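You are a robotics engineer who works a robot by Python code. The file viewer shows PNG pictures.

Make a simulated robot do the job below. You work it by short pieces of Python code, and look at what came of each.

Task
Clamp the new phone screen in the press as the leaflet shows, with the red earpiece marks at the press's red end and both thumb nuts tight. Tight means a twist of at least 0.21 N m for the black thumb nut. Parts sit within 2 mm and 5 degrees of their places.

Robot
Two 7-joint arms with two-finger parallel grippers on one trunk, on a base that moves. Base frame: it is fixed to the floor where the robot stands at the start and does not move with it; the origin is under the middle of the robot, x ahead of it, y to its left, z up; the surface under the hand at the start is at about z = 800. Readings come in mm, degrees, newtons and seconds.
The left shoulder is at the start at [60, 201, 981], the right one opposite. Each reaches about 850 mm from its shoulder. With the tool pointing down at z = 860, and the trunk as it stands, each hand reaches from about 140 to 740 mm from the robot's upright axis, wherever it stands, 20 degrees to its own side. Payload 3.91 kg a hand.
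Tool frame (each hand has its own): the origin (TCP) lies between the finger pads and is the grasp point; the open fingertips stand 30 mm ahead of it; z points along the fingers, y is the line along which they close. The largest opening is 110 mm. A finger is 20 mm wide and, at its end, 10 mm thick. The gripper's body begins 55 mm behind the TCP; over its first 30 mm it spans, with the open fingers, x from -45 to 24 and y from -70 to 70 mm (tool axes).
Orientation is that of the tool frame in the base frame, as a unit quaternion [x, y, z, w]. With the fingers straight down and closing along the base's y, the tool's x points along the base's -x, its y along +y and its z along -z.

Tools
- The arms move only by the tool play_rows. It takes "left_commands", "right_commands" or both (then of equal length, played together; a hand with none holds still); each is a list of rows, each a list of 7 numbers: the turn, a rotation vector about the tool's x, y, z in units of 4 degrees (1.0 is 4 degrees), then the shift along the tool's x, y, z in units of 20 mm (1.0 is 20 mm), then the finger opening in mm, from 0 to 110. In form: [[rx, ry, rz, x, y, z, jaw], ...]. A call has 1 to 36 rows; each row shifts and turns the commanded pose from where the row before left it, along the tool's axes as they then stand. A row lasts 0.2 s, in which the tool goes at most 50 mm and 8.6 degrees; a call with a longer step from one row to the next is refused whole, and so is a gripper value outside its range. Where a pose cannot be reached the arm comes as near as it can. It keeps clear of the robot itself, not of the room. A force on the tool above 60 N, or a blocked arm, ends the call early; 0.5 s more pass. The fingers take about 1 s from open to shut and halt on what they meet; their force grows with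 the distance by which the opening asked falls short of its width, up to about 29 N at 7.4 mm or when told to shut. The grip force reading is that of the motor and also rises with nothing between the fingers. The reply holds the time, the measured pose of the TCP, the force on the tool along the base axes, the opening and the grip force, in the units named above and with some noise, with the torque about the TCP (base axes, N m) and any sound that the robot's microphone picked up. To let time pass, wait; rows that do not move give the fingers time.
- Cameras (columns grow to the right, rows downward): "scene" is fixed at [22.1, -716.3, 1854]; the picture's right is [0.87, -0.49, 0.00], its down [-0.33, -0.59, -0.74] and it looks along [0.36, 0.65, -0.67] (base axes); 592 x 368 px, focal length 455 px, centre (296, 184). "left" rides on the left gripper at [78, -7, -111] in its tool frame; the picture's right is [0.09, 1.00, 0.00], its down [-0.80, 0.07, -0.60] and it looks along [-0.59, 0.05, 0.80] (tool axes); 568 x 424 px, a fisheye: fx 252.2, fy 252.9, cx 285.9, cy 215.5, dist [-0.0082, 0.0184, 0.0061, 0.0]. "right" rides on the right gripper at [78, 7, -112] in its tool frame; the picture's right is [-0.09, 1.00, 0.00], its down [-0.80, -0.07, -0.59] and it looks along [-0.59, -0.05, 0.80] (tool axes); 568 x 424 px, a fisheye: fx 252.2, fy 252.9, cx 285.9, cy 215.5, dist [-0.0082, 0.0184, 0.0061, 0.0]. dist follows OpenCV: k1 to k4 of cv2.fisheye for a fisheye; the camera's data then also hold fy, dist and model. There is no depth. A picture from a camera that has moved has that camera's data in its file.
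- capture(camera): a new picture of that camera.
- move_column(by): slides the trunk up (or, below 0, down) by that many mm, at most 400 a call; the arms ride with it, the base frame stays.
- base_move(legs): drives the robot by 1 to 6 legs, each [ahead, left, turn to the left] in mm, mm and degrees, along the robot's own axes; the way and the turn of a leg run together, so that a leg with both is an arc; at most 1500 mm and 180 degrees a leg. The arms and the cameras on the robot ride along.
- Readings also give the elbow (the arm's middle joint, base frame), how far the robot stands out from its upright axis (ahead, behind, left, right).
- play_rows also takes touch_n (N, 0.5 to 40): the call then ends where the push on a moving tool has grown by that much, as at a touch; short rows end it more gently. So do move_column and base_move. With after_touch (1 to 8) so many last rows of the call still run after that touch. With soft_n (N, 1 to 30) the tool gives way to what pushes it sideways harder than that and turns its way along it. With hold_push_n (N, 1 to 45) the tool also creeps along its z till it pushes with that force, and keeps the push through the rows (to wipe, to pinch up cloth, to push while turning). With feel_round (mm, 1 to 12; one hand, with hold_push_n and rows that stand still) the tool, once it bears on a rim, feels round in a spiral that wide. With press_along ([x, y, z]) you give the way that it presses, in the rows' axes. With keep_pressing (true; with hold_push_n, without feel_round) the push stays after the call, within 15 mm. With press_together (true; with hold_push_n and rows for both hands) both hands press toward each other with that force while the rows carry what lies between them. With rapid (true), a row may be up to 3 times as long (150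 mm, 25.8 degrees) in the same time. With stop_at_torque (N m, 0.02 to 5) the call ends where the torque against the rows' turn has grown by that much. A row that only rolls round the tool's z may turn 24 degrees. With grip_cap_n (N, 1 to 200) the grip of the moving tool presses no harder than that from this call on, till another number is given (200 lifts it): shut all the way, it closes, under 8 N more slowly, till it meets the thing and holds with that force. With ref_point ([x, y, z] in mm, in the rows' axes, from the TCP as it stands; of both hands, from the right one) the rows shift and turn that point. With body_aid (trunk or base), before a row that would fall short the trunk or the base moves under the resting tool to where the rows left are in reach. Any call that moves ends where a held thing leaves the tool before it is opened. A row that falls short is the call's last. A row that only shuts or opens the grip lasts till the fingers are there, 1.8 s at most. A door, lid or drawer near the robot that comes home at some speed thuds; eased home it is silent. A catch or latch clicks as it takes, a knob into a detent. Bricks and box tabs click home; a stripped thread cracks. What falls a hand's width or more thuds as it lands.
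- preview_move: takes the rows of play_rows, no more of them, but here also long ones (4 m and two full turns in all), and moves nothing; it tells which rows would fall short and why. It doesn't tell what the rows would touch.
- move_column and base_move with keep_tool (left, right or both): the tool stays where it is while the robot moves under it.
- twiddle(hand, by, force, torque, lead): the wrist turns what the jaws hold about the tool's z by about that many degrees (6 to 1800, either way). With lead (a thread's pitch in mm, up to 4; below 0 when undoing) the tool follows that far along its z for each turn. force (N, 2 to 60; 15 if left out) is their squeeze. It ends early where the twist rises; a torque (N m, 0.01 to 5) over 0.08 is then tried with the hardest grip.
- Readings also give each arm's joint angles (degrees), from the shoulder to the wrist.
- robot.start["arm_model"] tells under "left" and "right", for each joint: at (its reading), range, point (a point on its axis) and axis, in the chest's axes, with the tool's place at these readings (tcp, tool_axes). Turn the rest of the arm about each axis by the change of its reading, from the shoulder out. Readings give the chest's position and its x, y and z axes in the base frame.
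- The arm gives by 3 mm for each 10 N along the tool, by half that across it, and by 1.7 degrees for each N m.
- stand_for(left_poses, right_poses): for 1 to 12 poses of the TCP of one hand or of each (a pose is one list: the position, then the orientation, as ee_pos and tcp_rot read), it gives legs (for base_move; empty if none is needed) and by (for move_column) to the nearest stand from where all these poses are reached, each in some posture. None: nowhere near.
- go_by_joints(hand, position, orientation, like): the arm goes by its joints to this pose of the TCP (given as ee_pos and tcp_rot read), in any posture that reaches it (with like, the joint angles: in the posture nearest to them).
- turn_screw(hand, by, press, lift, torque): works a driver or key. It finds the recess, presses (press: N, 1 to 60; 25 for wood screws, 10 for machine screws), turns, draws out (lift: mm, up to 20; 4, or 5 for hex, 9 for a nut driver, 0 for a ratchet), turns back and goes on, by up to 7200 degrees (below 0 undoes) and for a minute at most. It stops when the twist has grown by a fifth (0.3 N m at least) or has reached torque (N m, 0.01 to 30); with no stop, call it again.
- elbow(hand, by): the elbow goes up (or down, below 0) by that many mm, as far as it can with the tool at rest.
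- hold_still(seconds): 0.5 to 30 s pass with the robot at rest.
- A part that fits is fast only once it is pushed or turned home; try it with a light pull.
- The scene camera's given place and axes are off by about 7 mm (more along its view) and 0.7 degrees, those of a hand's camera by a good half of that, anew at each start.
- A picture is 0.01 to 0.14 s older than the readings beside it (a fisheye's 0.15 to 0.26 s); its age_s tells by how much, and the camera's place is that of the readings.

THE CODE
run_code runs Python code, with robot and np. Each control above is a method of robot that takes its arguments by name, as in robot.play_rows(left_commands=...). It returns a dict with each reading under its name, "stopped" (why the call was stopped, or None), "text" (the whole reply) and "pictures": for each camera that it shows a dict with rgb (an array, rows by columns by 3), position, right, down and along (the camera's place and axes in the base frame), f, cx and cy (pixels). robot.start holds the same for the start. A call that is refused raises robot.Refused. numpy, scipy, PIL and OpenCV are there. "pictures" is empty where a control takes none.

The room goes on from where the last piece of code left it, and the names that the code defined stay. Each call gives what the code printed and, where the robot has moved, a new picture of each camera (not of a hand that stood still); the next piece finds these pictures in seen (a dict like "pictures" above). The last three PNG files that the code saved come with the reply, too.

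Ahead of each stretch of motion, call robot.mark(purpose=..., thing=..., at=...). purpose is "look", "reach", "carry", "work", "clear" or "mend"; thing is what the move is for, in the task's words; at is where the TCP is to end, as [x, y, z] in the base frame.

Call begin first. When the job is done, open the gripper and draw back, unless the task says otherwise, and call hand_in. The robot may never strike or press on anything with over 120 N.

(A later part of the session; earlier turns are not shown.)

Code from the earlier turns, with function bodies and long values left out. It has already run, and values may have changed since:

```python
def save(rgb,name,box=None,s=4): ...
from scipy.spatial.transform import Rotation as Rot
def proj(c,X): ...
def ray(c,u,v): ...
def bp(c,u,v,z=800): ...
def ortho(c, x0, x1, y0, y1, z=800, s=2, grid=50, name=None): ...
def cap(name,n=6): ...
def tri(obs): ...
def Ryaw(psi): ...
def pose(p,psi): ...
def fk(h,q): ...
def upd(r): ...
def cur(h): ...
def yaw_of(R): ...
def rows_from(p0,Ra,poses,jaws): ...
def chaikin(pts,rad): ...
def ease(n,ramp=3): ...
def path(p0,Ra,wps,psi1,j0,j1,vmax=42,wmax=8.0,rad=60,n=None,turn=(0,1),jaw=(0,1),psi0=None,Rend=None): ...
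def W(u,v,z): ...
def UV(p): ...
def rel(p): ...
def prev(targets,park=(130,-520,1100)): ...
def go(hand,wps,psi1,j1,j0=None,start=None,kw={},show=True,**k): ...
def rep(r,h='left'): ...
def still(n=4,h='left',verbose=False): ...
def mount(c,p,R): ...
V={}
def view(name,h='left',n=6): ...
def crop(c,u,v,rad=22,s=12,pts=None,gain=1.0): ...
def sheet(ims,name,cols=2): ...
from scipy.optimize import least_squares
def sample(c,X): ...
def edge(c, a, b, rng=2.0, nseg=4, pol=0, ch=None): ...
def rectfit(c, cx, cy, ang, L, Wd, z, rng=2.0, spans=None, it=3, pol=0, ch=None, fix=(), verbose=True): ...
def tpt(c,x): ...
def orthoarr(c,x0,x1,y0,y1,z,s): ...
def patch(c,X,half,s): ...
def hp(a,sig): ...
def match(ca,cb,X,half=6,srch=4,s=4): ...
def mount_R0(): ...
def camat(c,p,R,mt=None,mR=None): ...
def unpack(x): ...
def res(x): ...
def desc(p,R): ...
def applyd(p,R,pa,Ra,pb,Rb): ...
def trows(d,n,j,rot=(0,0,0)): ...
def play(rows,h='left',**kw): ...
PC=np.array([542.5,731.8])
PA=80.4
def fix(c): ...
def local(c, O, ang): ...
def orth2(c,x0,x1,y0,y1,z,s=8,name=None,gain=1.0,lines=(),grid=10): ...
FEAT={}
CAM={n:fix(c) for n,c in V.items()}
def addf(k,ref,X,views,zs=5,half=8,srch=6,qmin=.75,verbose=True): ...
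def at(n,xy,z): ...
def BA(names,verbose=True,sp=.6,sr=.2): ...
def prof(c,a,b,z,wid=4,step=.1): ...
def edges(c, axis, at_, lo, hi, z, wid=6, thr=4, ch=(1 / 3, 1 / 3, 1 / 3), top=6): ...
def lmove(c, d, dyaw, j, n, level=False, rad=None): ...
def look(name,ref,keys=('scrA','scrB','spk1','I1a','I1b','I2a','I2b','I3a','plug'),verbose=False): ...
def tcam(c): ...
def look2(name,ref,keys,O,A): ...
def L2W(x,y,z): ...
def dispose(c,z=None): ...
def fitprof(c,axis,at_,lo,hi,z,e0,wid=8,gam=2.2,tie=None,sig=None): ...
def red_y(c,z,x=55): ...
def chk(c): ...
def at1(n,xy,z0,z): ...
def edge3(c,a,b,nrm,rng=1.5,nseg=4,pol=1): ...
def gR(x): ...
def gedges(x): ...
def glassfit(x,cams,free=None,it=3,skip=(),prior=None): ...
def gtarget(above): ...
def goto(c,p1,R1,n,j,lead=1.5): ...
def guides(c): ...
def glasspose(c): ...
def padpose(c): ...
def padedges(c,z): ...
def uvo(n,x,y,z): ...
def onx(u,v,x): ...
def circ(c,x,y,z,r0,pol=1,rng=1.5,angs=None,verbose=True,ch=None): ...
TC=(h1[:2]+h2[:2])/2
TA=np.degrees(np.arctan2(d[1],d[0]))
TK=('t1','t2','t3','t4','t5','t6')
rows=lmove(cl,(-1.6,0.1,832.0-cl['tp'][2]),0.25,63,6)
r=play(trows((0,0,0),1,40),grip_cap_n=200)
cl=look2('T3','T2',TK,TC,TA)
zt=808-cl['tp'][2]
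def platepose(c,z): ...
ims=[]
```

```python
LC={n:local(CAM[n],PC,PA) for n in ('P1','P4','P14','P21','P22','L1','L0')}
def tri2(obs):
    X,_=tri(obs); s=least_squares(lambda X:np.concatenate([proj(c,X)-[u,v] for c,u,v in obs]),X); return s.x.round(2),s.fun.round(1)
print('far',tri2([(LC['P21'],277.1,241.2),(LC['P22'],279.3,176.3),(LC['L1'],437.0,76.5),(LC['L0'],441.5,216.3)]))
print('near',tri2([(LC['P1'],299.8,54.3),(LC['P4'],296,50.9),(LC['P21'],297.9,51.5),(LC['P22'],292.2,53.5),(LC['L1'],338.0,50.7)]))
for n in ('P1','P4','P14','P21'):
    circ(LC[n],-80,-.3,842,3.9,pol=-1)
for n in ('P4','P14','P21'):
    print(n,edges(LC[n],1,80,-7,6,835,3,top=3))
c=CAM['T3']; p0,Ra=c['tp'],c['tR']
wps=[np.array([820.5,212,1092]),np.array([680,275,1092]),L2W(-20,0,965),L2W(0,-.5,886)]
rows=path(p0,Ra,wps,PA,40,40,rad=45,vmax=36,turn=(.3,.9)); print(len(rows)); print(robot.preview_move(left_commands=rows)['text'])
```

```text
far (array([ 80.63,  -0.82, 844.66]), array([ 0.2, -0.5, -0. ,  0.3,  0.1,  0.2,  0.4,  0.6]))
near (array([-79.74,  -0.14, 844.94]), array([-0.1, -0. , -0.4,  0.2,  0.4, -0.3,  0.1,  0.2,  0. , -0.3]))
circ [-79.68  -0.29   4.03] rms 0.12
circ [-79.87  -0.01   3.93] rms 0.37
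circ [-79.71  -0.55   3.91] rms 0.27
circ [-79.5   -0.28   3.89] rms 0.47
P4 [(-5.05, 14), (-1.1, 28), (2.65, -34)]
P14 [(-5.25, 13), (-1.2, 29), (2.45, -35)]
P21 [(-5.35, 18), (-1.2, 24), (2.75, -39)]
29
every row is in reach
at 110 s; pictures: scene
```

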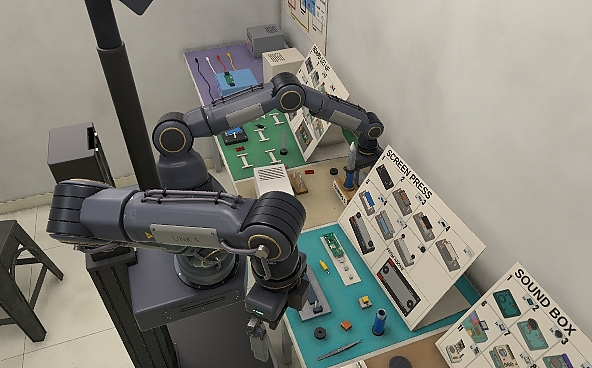

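```python
robot.mark(purpose='carry',thing='press plate',at=[543,732,856])
r=play(rows)
c=look('P23','P4')
platepose(tcam(V['P23']),zt)
h,x=platepose(c,c['tp'][2]+zt)
orth2(c,-110,70,-55,55,c['tp'][2]+zt,s=7,name='a.png',gain=1.2)
```

```text
t 117.2 stop None | p [541.2, 732.8, 885.7] yaw 80.34 tilt [-0.3   0.35] F [-0.5, 0.0, -2.3] T [0.0, 0.01, -0.03] w 55.3 g 28.9
    ["left joints allow a turn about the tool's z of: [240.0, -180.0]"]
P23 8 pts cost 6.6 corr [-0.72  0.32 -0.51  0.04  0.03  0.11]
local pose [  0.21   2.57 885.92   0.06  -0.33   0.31]
circ [-80.3    0.14   4.36] rms 0.10
rect [  0.19  -0.08  -0.17 189.    55.91] rms 0.11
circ [-80.23   2.8    4.38] rms 0.10
rect [  0.19   2.65  -0.15 189.    56.01] rms 0.13
at 117 s; pictures: scene, left, a.png
```

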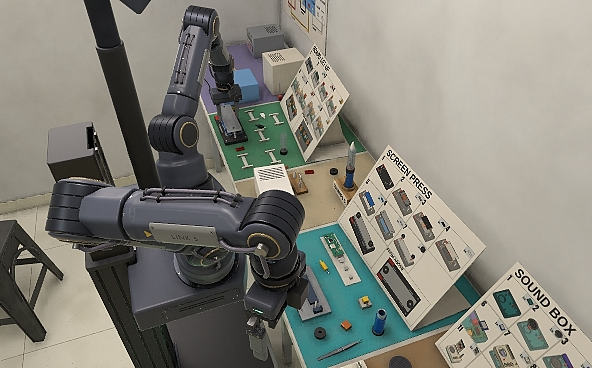

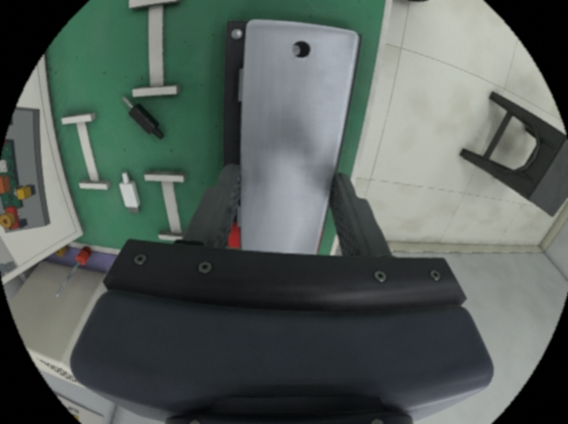

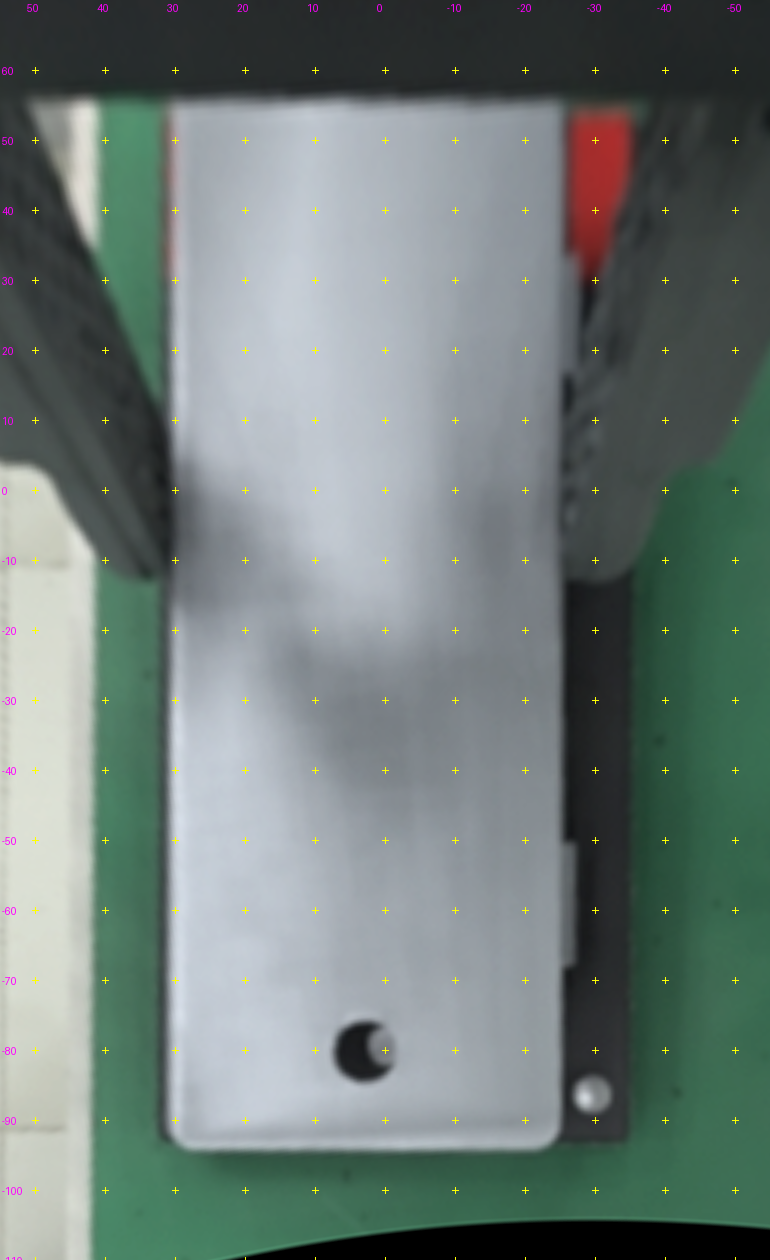

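```python
POST_N=np.array([-79.7,-0.15]); POST_F=np.array([80.3,-1.0])
R1=Ryaw(yaw_of(c['tR'])-0.15)*Rot.from_rotvec(np.radians([0.05,0,0]))
r=play(goto(c,c['tp']+[0.5,-2.9,879-c['tp'][2]],R1,4,40))
c=look('P24','P23')
def plateerr(c):
    h,x=platepose(c,c['tp'][2]+zt); a=np.radians(x[2]); hf=h[:2]+160*np.array([np.cos(a),np.sin(a)])
    print('err near',POST_N-h[:2],'far',POST_F-hf); return POST_N-h[:2],POST_F-hf
en,ef=plateerr(c)
orth2(c,-100,-60,-40,40,845,s=12,name='a.png',gain=1.2,grid=5)
```

```text
t 118.3 stop None | p [545.0, 731.5, 878.9] yaw 80.59 tilt [-0.17 -0.15] F [0.1, 0.1, -2.0] T [0.0, 0.03, 0.01] w 55.3 g 28.8
    ["left joints allow a turn about the tool's z of: [240.0, -180.0]"]
P24 7 pts cost 7.4 corr [-0.53 -0.46  0.28  0.04 -0.03 -0.07]
local pose [ -0.45  -1.35 879.54   0.12  -0.15  -0.2 ]
circ [-80.57  -1.2    4.37] rms 0.05
rect [ -0.16  -1.48  -0.07 189.    55.91] rms 0.13
err near [0.866 1.055] far [0.866 0.389]
at 118 s; pictures: scene, left, a.png
```

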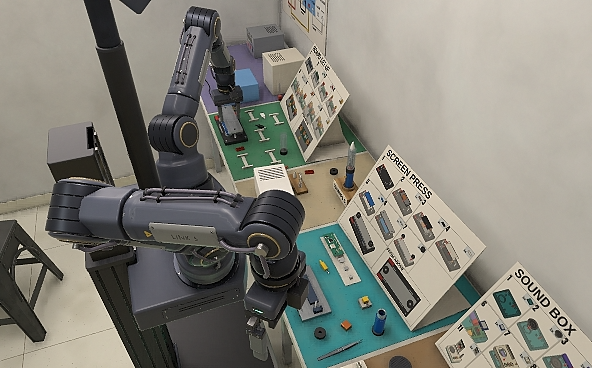

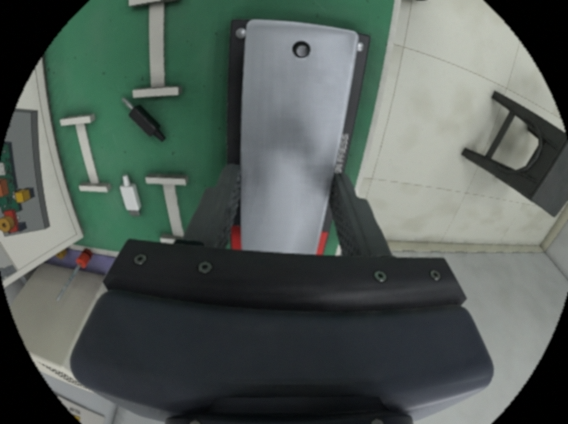

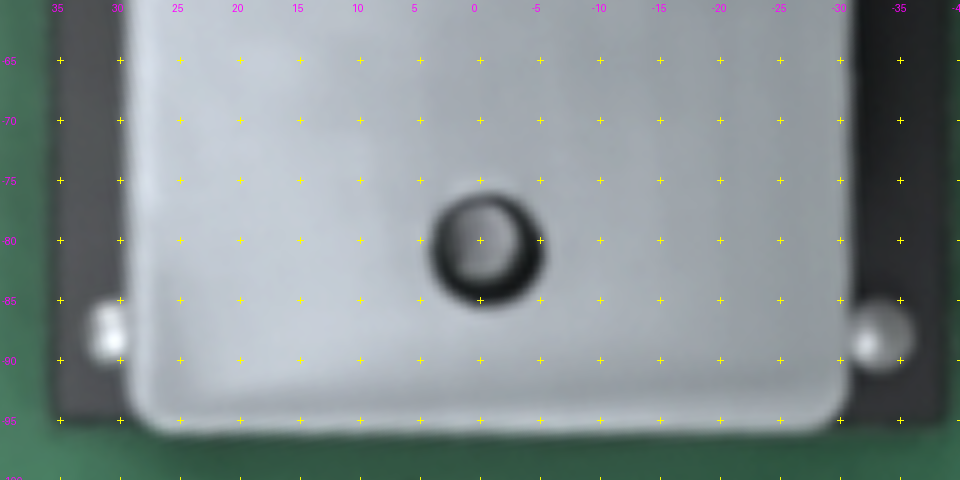

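```python
r=play(trows((-.85,.7,1.5),3,40,rot=(0,0,.24)),touch_n=3)
c=look('P25','P24'); en,ef=plateerr(c)
orth2(c,-100,-60,-40,40,845,s=12,name='a.png',gain=1.2,grid=5)
```

```text
t 119.4 stop None | p [544.3, 732.2, 879.2] yaw 80.02 tilt [ 0.4  -0.12] F [0.0, 0.0, -2.2] T [0.0, 0.01, 0.0] w 55.3 g 28.8
    ["left joints allow a turn about the tool's z of: [240.0, -180.0]"]
P25 7 pts cost 10.0 corr [-1.09 -0.32 -1.39  0.04  0.28  0.03]
local pose [  0.51  -1.13 877.91  -0.35   0.12  -0.11]
circ [-79.82  -0.46   4.33] rms 0.04
rect [  0.76  -1.4   -0.56 189.    55.93] rms 0.13
err near [0.119 0.31 ] far [0.127 1.034]
at 119 s; pictures: scene, a.png
```

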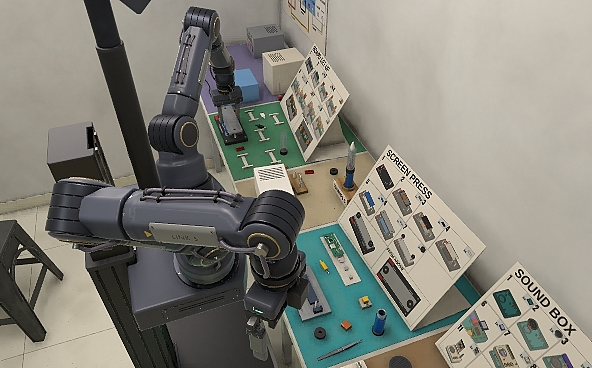

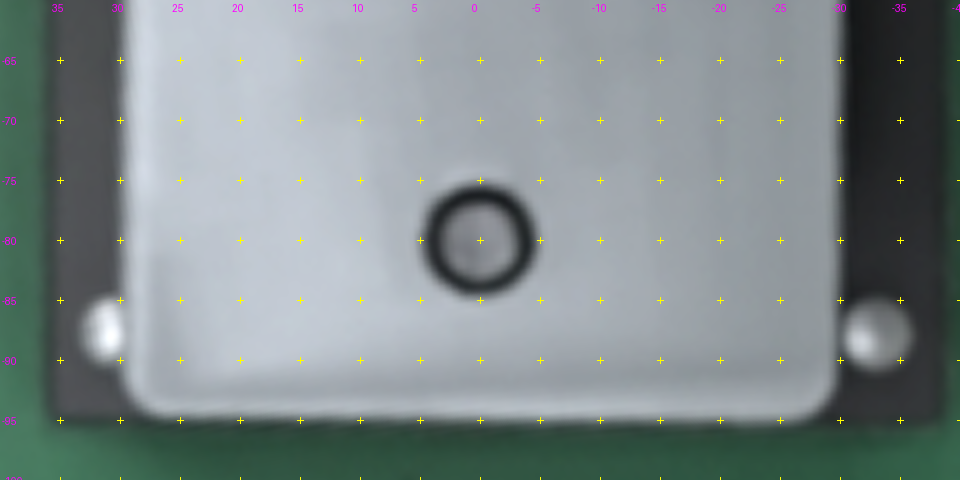

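```python
r=play(trows((-.1,.45,0.5),2,40,rot=(0,0,-.12))+trows((0,0,5),4,40)+trows((0,0,15),5,40)+trows((0,0,5.5),4,40),touch_n=6)
c=look('P26','P25'); en,ef=plateerr(c)
platepose(tcam(V['P26']),zt)
save(V['P26']['rgb'],'a.png',(200,0,400,260),4.5)
```

```text
t 122.7 stop stopped in row 14 (left hand): the force on the tool changed by as much as was asked; the commanded pose now lies on the row's line, as far along as the tool got | p [544.1, 731.9, 855.7] yaw 80.02 tilt [ 0.4  -0.12] F [-0.5, 0.7, -0.8] T [0.03, 0.03, 0.0] w 55.3 g 28.4
    ["left joints allow a turn about the tool's z of: [240.0, -180.0]", "stopped in row 14 (left hand): the force on the tool changed by as much as was asked; the commanded pose now lies on the row's line, as far along as the tool got"]
P26 8 pts cost 1.4 corr [-0.7   0.09 -0.34  0.04  0.09 -0.05]
local pose [  0.53  -0.55 856.47  -0.43   0.3   -0.15]
circ [-79.85   0.13   4.84] rms 0.14
rect [  0.75  -0.95  -0.64 189.    55.67] rms 0.17
err near [ 0.154 -0.283] far [0.164 0.652]
circ [-80.45   0.22   4.84] rms 0.14
rect [  0.14  -0.24  -0.21 189.    55.72] rms 0.17
at 123 s; pictures: scene, left, a.png
```

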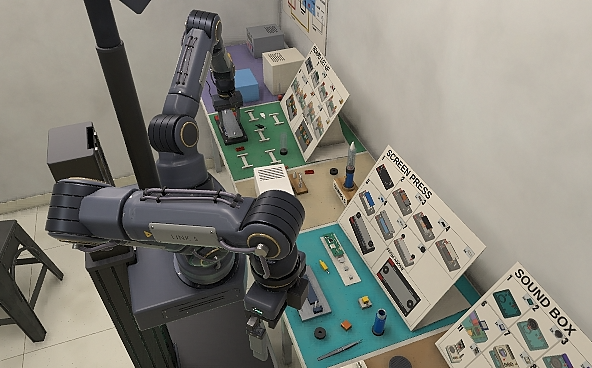

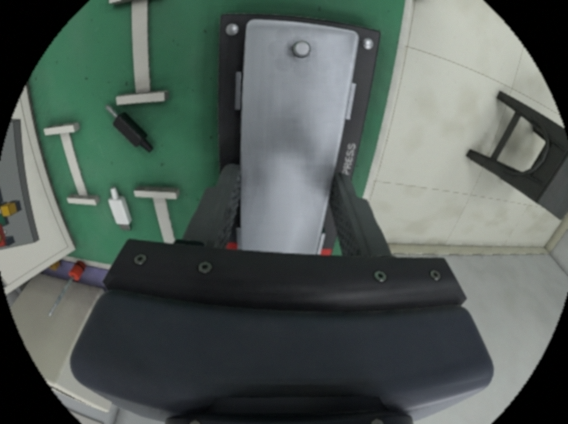

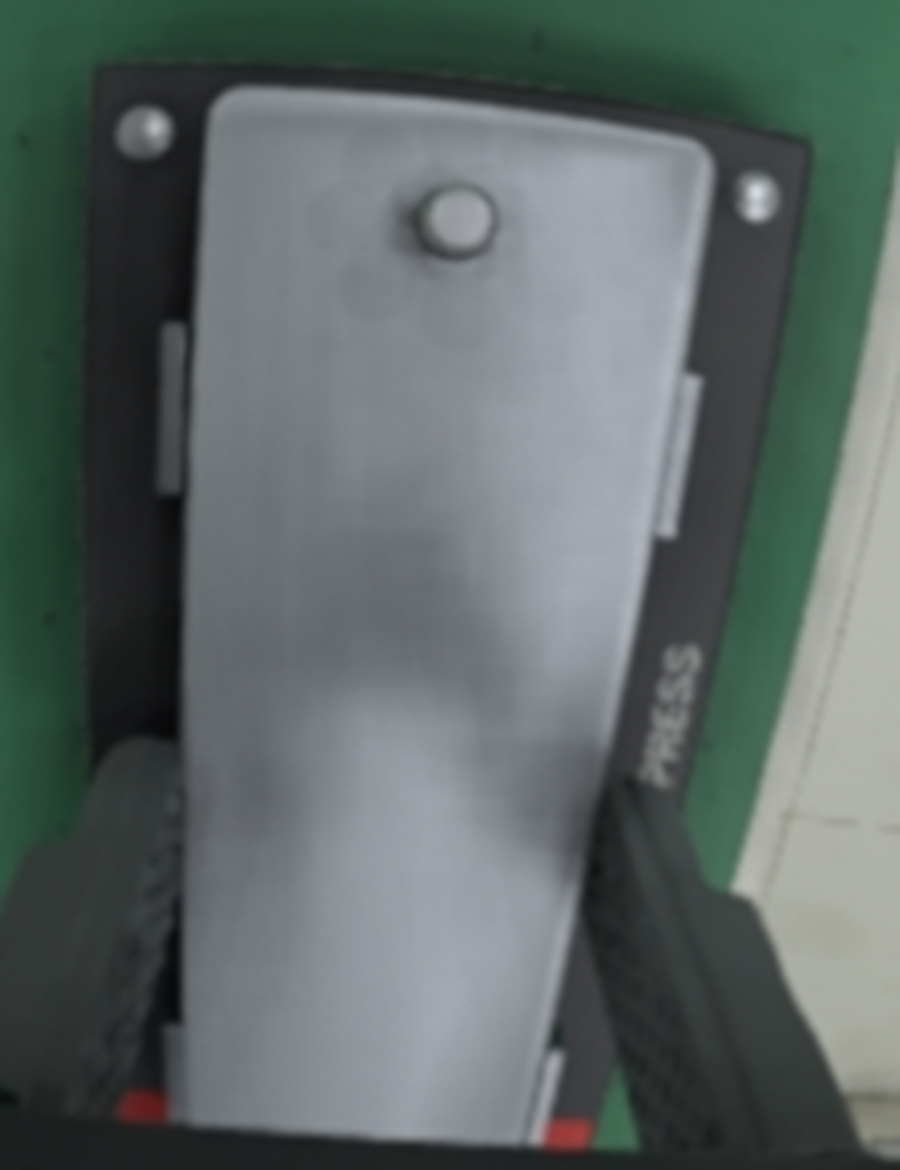

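```python
robot.mark(purpose='clear',thing='press plate',at=[543,732,920])
rows=trows((0,0,0),1,66)+[[0,0,0,0,0,-d/20,66] for d in (5,15,22,15,6)]
r=play(rows)
c=look('P27','P21')
for z in (831,832,833): rectfit(c,0.3,-.6,-.3,188.5,55.8,z,rng=1.8,pol=-1,spans=[(0,-85,-66),(1,-85,-66),(0,-40,40),(1,-40,40),(3,-20,20),(2,8,22),(2,-22,-8)])
orth2(c,-105,120,-55,55,832,s=5.5,name='a.png',gain=1.1)
```

```text
t 124.7 stop None | p [544.4, 732.2, 919.9] yaw 80.59 tilt [ 0.32 -0.03] F [-0.1, -0.1, -0.6] T [-0.01, 0.04, 0.02] w 65.5 g 0.1
    ["left joints allow a turn about the tool's z of: [230.0, -180.0]"]
P27 9 pts cost 7.5 corr [-1.56 -0.01 -0.61  0.07  0.06 -0.09]
local pose [ -0.14   0.14 919.69   0.11   0.25  -0.08]
rect [  0.84  -0.67  -0.26 189.54  56.55] rms 0.09
rect [  0.45  -0.7   -0.26 188.6   56.26] rms 0.09
rect [  0.06  -0.73  -0.25 187.64  55.98] rms 0.09
at 125 s; pictures: scene, left, a.png
```

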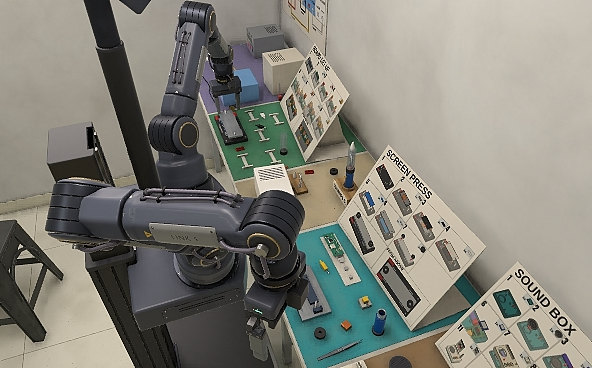

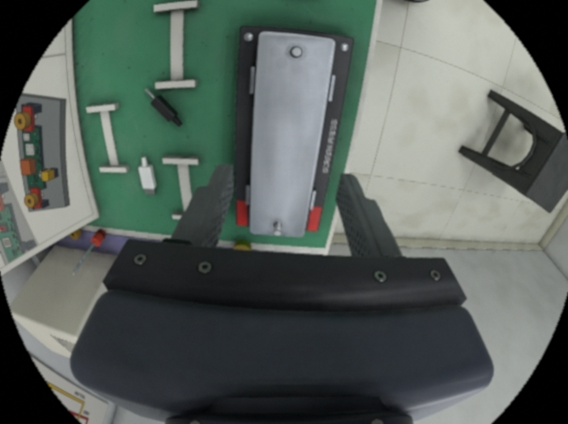

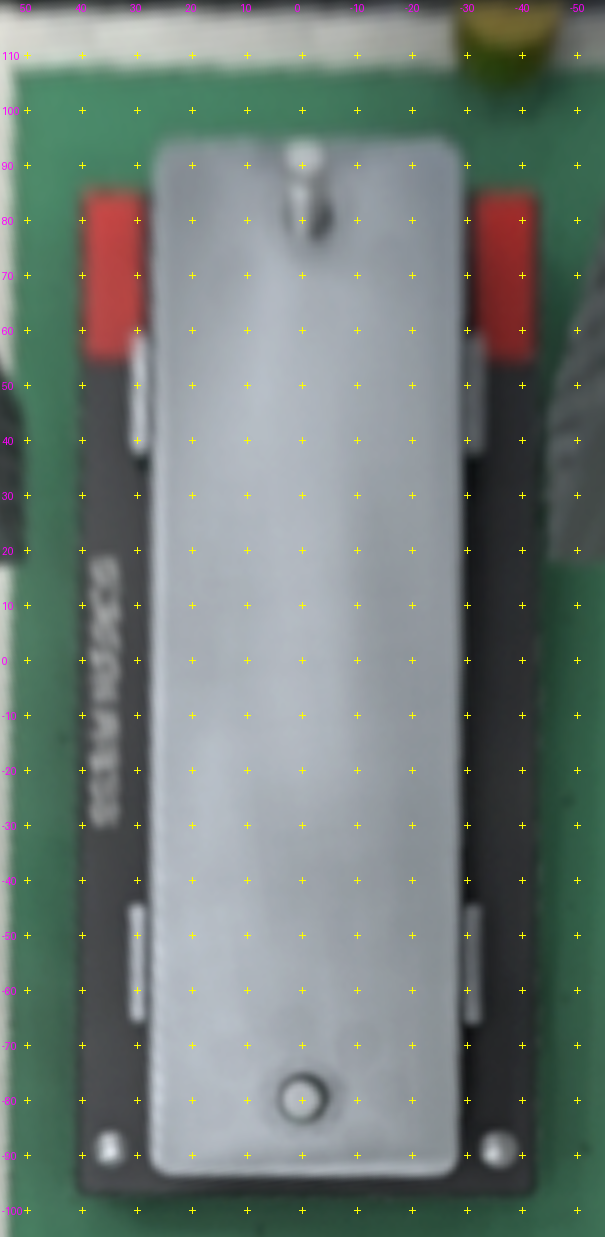

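```python
c=CAM['P27']; p0,Ra=c['tp'],c['tR']
wps=[np.array([580,600,975]),np.array([700,320,960]),np.array([757,297,935]),np.array([757,297,872])]
rows=path(p0,Ra,wps,-14.5,66,48,rad=50,vmax=40,turn=(0,.72)); print(len(rows)); print(robot.preview_move(left_commands=rows)['text'])
robot.mark(purpose='reach',thing='thumb nut',at=[757,297,833])
r=play(rows)
view('N0'); CAM['N0']=fix(V['N0'])
ortho(CAM['N0'],660,810,220,380,z=812,s=6,grid=10,name='a.png',)
c=CAM['N0']; sheet([crop(c,*proj(c,np.array([757,297,808.])),rad=32,s=14,gain=2.2)],'b.png',cols=1)
```

```text
20
every row is in reach
t 130.0 stop None | p [757.9, 298.3, 871.5] yaw -14.59 tilt [-0.01 -0.11] F [0.2, -0.1, 0.1] T [-0.07, 0.0, 0.04] w 48.6 g 0.1
    ["left joints allow a turn about the tool's z of: [200.0, -210.0]"]
at 130 s; pictures: scene, left, a.png, b.png
```

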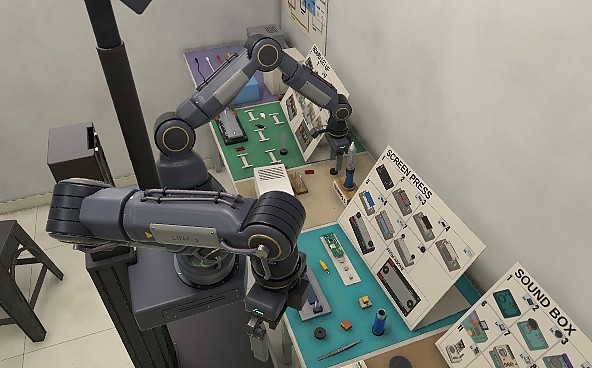

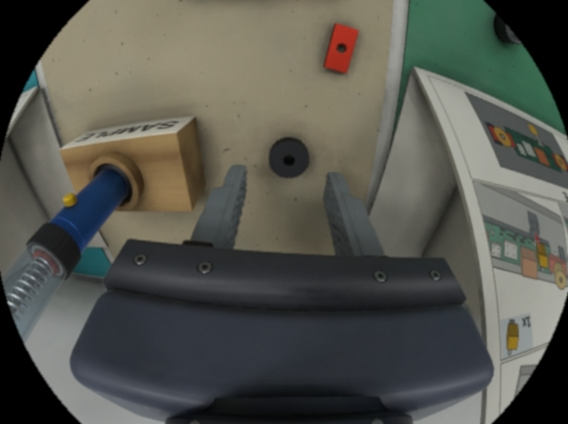

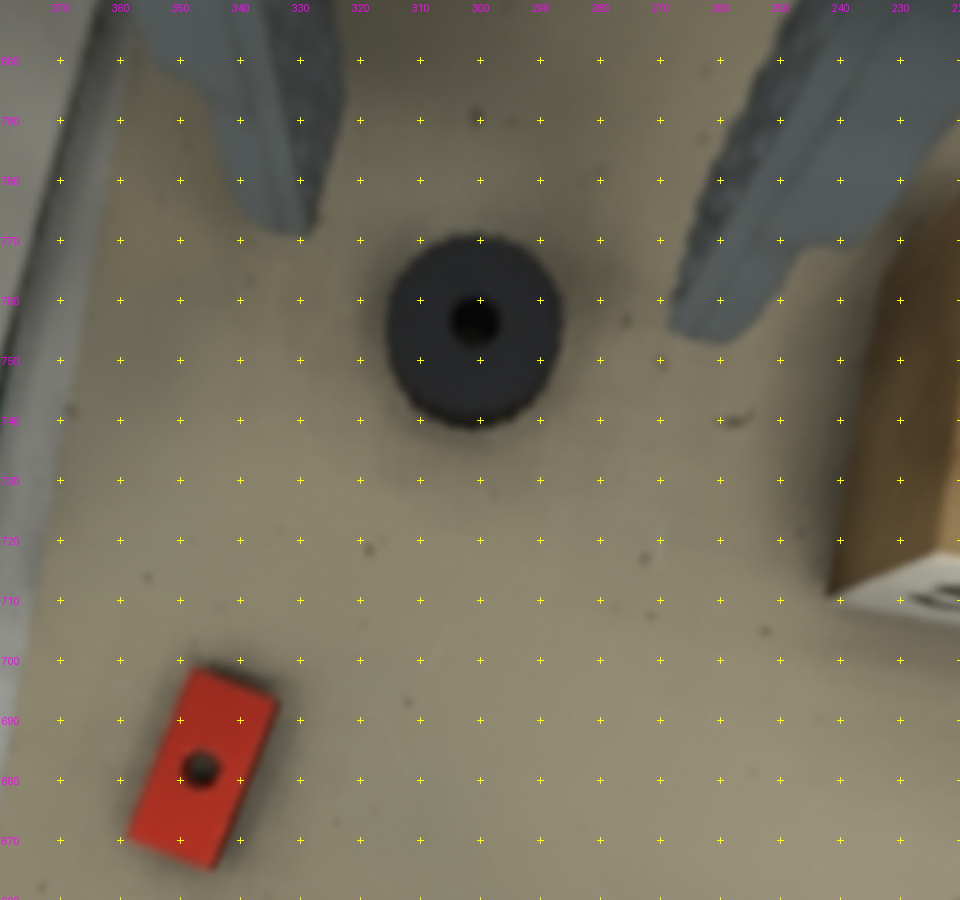

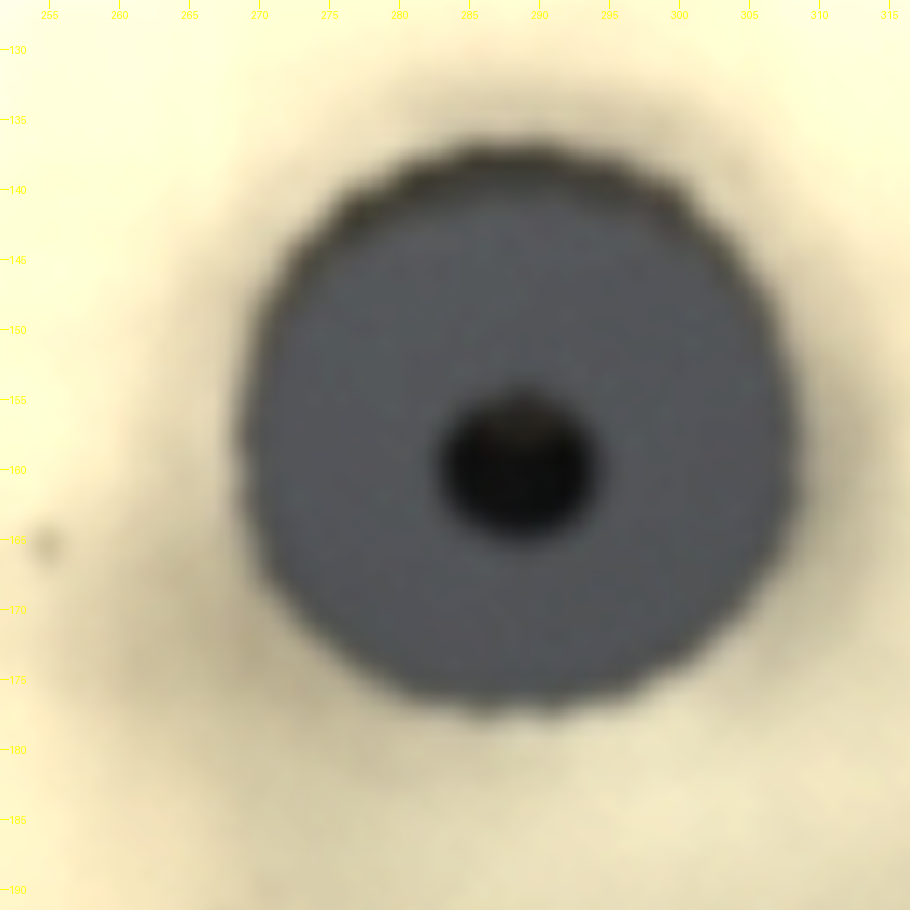

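```python
c=CAM['N0']; h=circ(c,756.5,301,812,4.0); o=circ(c,756.5,301,812,14.6,angs=np.arange(-105,76,15))
for k,X in {'n1':(718.3,318.5),'n2':(717,272.6),'n3':(705,252.5),'n4':(693,312),'n5':(714,355.5),'n6':(739.8,257.5),'n7':(707.3,271.7)}.items():
    uv=proj(c,np.array([X[0],X[1],812.])); FEAT[k]=dict(X=bp(c,*uv,800),z0=800,zs=.3,obs={'N0':uv})
NK=('n1','n2','n3','n4','n5','n6','n7')
NC=h[:2].copy(); cl=local(c,NC,-14.5); print(desc(cl['tp'],cl['tR']))
r=play(lmove(cl,(-cl['tp'][0],-cl['tp'][1],833.5-cl['tp'][2]),0,42,5,level=True))
cl=look2('N1','N0',NK,NC,-14.5)
for z in (810,812,814):
    for n in ('N0','N1'):
        cc=local(CAM[n],NC,-14.5); a=bp(cc,*proj(cc,np.array([0,0,812.])),z); print(z,n,end=' '); h_=circ(cc,a[0],a[1],z,4.0,verbose=False); o_=circ(cc,a[0],a[1],z,14.6,angs=np.arange(-75,76,15),verbose=False); print(h_.round(2),o_.round(2))
sheet([crop(cl,*proj(cl,np.array([0,0,808.])),rad=42,s=11,gain=2.2)],'b.png',cols=1)
```

```text
circ [756.3  300.78   4.02] rms 0.10
circ [756.19 300.8   14.77] rms 0.06
[  2.17  -2.   871.5   -0.09  -0.01  -0.11]
t 131.3 stop None | p [753.8, 299.8, 833.2] yaw -14.59 tilt [-0.11  0.01] F [0.6, 1.8, 0.0] T [0.01, 0.0, 0.02] w 41.4 g 0.0
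    ["left joints allow a turn about the tool's z of: [200.0, -210.0]"]
N1 7 pts cost 3.9 corr [ 1.01  1.69  1.12  0.04 -0.01 -0.01]
local pose [-388.91 -281.23  834.61  -95.01   -0.15    0.02]
  in part frame [ -1.5    0.29 834.61  -0.11  -0.15   0.02]
810 N0 [0.89 0.11 4.06] [ 0.88  0.11 14.84]
810 N1 [1.58 0.06 4.12] [ 1.3  -0.04 15.23]
812 N0 [0.01 0.   4.01] [ 0.01 -0.   14.67]
812 N1 [ 0.4  -0.05  4.06] [ 0.13 -0.15 15.  ]
814 N0 [-0.88 -0.11  3.96] [-0.88 -0.11 14.49]
814 N1 [-0.78 -0.16  4.  ] [-1.06 -0.26 14.78]
at 131 s; pictures: scene, left, b.png
```

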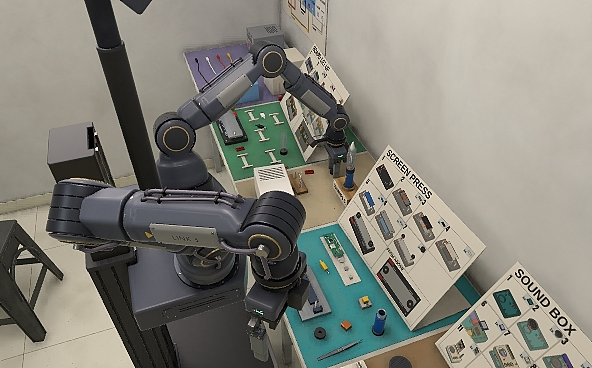

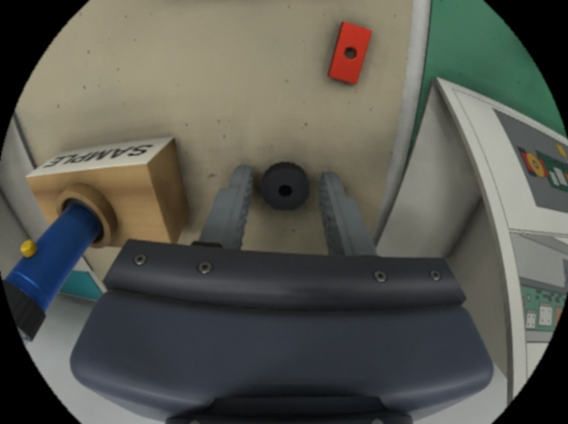

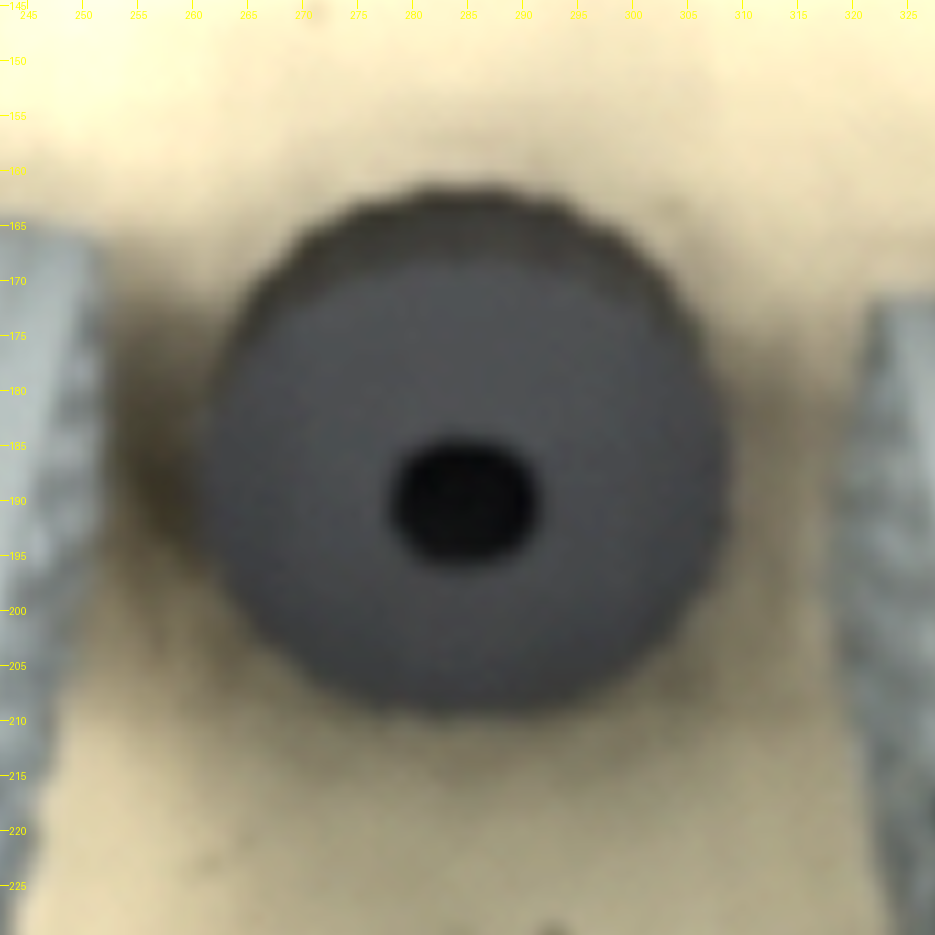

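```python
r=play(trows((-.5,-.3,0.6),1,42)+trows((0,0,0),1,20),grip_cap_n=22)
cl=look2('N2','N1',NK,NC,-14.5); zn=814.4-cl['tp'][2]; print(zn)
t=tcam(V['N2']); hn=circ(t,0.3,0,zn,4.0); circ(t,hn[0],hn[1],zn,14.7,angs=np.arange(-45,46,15))
sheet([crop(t,*proj(t,np.array([0,0,zn-4.])),rad=42,s=11,gain=2.2)],'b.png',cols=1)
```

```text
t 132.5 stop None | p [755.0, 299.2, 834.0] yaw -14.36 tilt [-0.34  0.04] F [-0.2, 0.7, -1.1] T [-0.01, -0.01, 0.03] w 28.7 g 19.6
    ["left joints allow a turn about the tool's z of: [200.0, -210.0]"]
N2 7 pts cost 5.9 corr [ 1.26  1.45 -1.78  0.09 -0.07 -0.21]
local pose [-389.44 -282.09  832.46  -94.98   -0.44    0.  ]
  in part frame [ -0.59  -0.17 832.46  -0.08  -0.44   0.  ]
-18.0608222094927
circ [-0.18 -0.04  3.99] rms 0.12
circ [-0.24 -0.04 14.49] rms 0.07
at 133 s; pictures: scene, left, b.png
```

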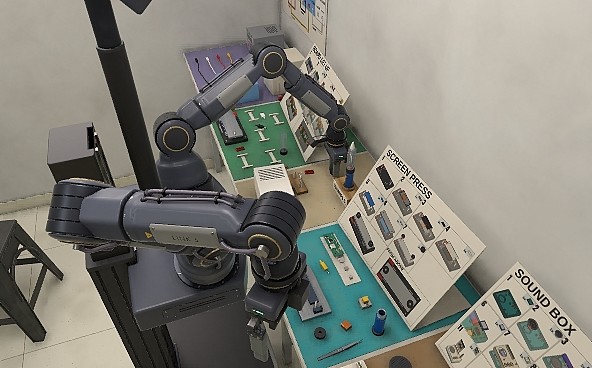

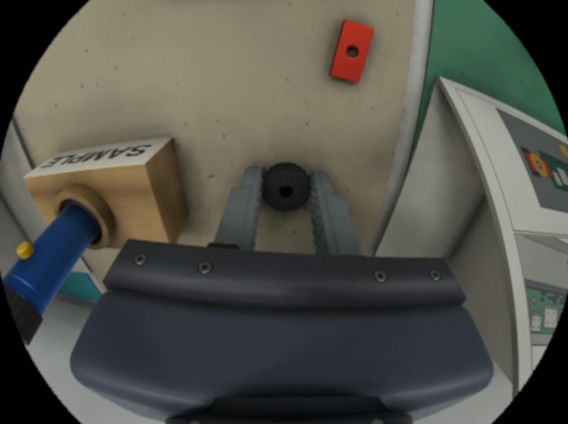

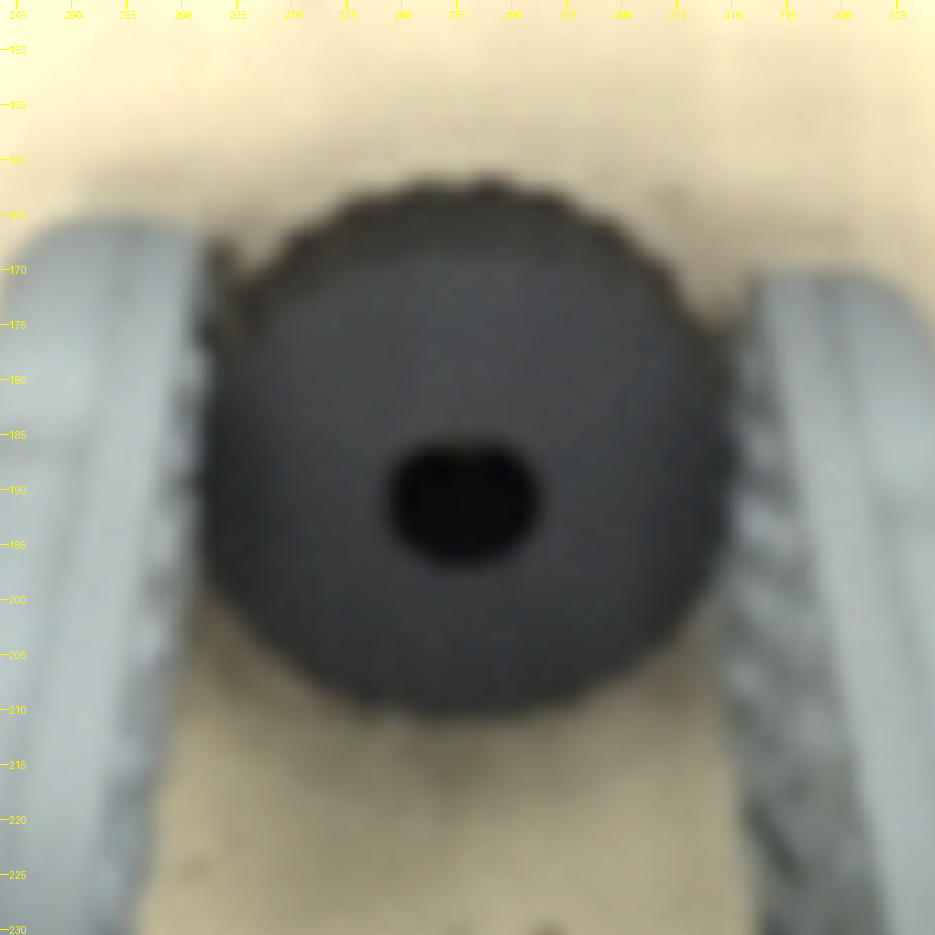

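```python
c=CAM['N2']; p0,Ra=c['tp'],c['tR']
wps=[np.array([750,300,965]),np.array([590,560,965]),L2W(70,-2,940),L2W(80.3,-2.5,884)]
rows=path(p0,Ra,wps,PA,20,20,rad=55,vmax=42,turn=(.25,.85)); print(len(rows)); print(robot.preview_move(left_commands=rows)['text'])
robot.mark(purpose='carry',thing='thumb nut',at=list(L2W(80.3,-1,877).round(1)))
r=play(rows)
view('F0'); CAM['F0']=fix(V['F0']); c=local(CAM['F0'],PC,PA); print(desc(c['tp'],c['tR']))
I1=orth2(c,-40,160,-200,80,808,s=3.2,gain=1.2,grid=20); I2=orth2(local(CAM['P27'],PC,PA),-40,160,-200,80,808,s=3.2,gain=1.2,grid=20)
sheet([I1,I2],'a.png',cols=1)
```

```text
23
every row is in reach
t 138.2 stop None | p [560.0, 809.7, 882.4] yaw 80.10 tilt [-0.47  0.2 ] F [0.5, 0.4, -0.2] T [0.03, -0.04, 0.01] w 28.7 g 19.6
    ["left joints allow a turn about the tool's z of: [220.0, -170.0]"]
[ 79.73  -4.26 882.4   -0.3   -0.47   0.2 ]
at 138 s; pictures: scene, left, a.png
```

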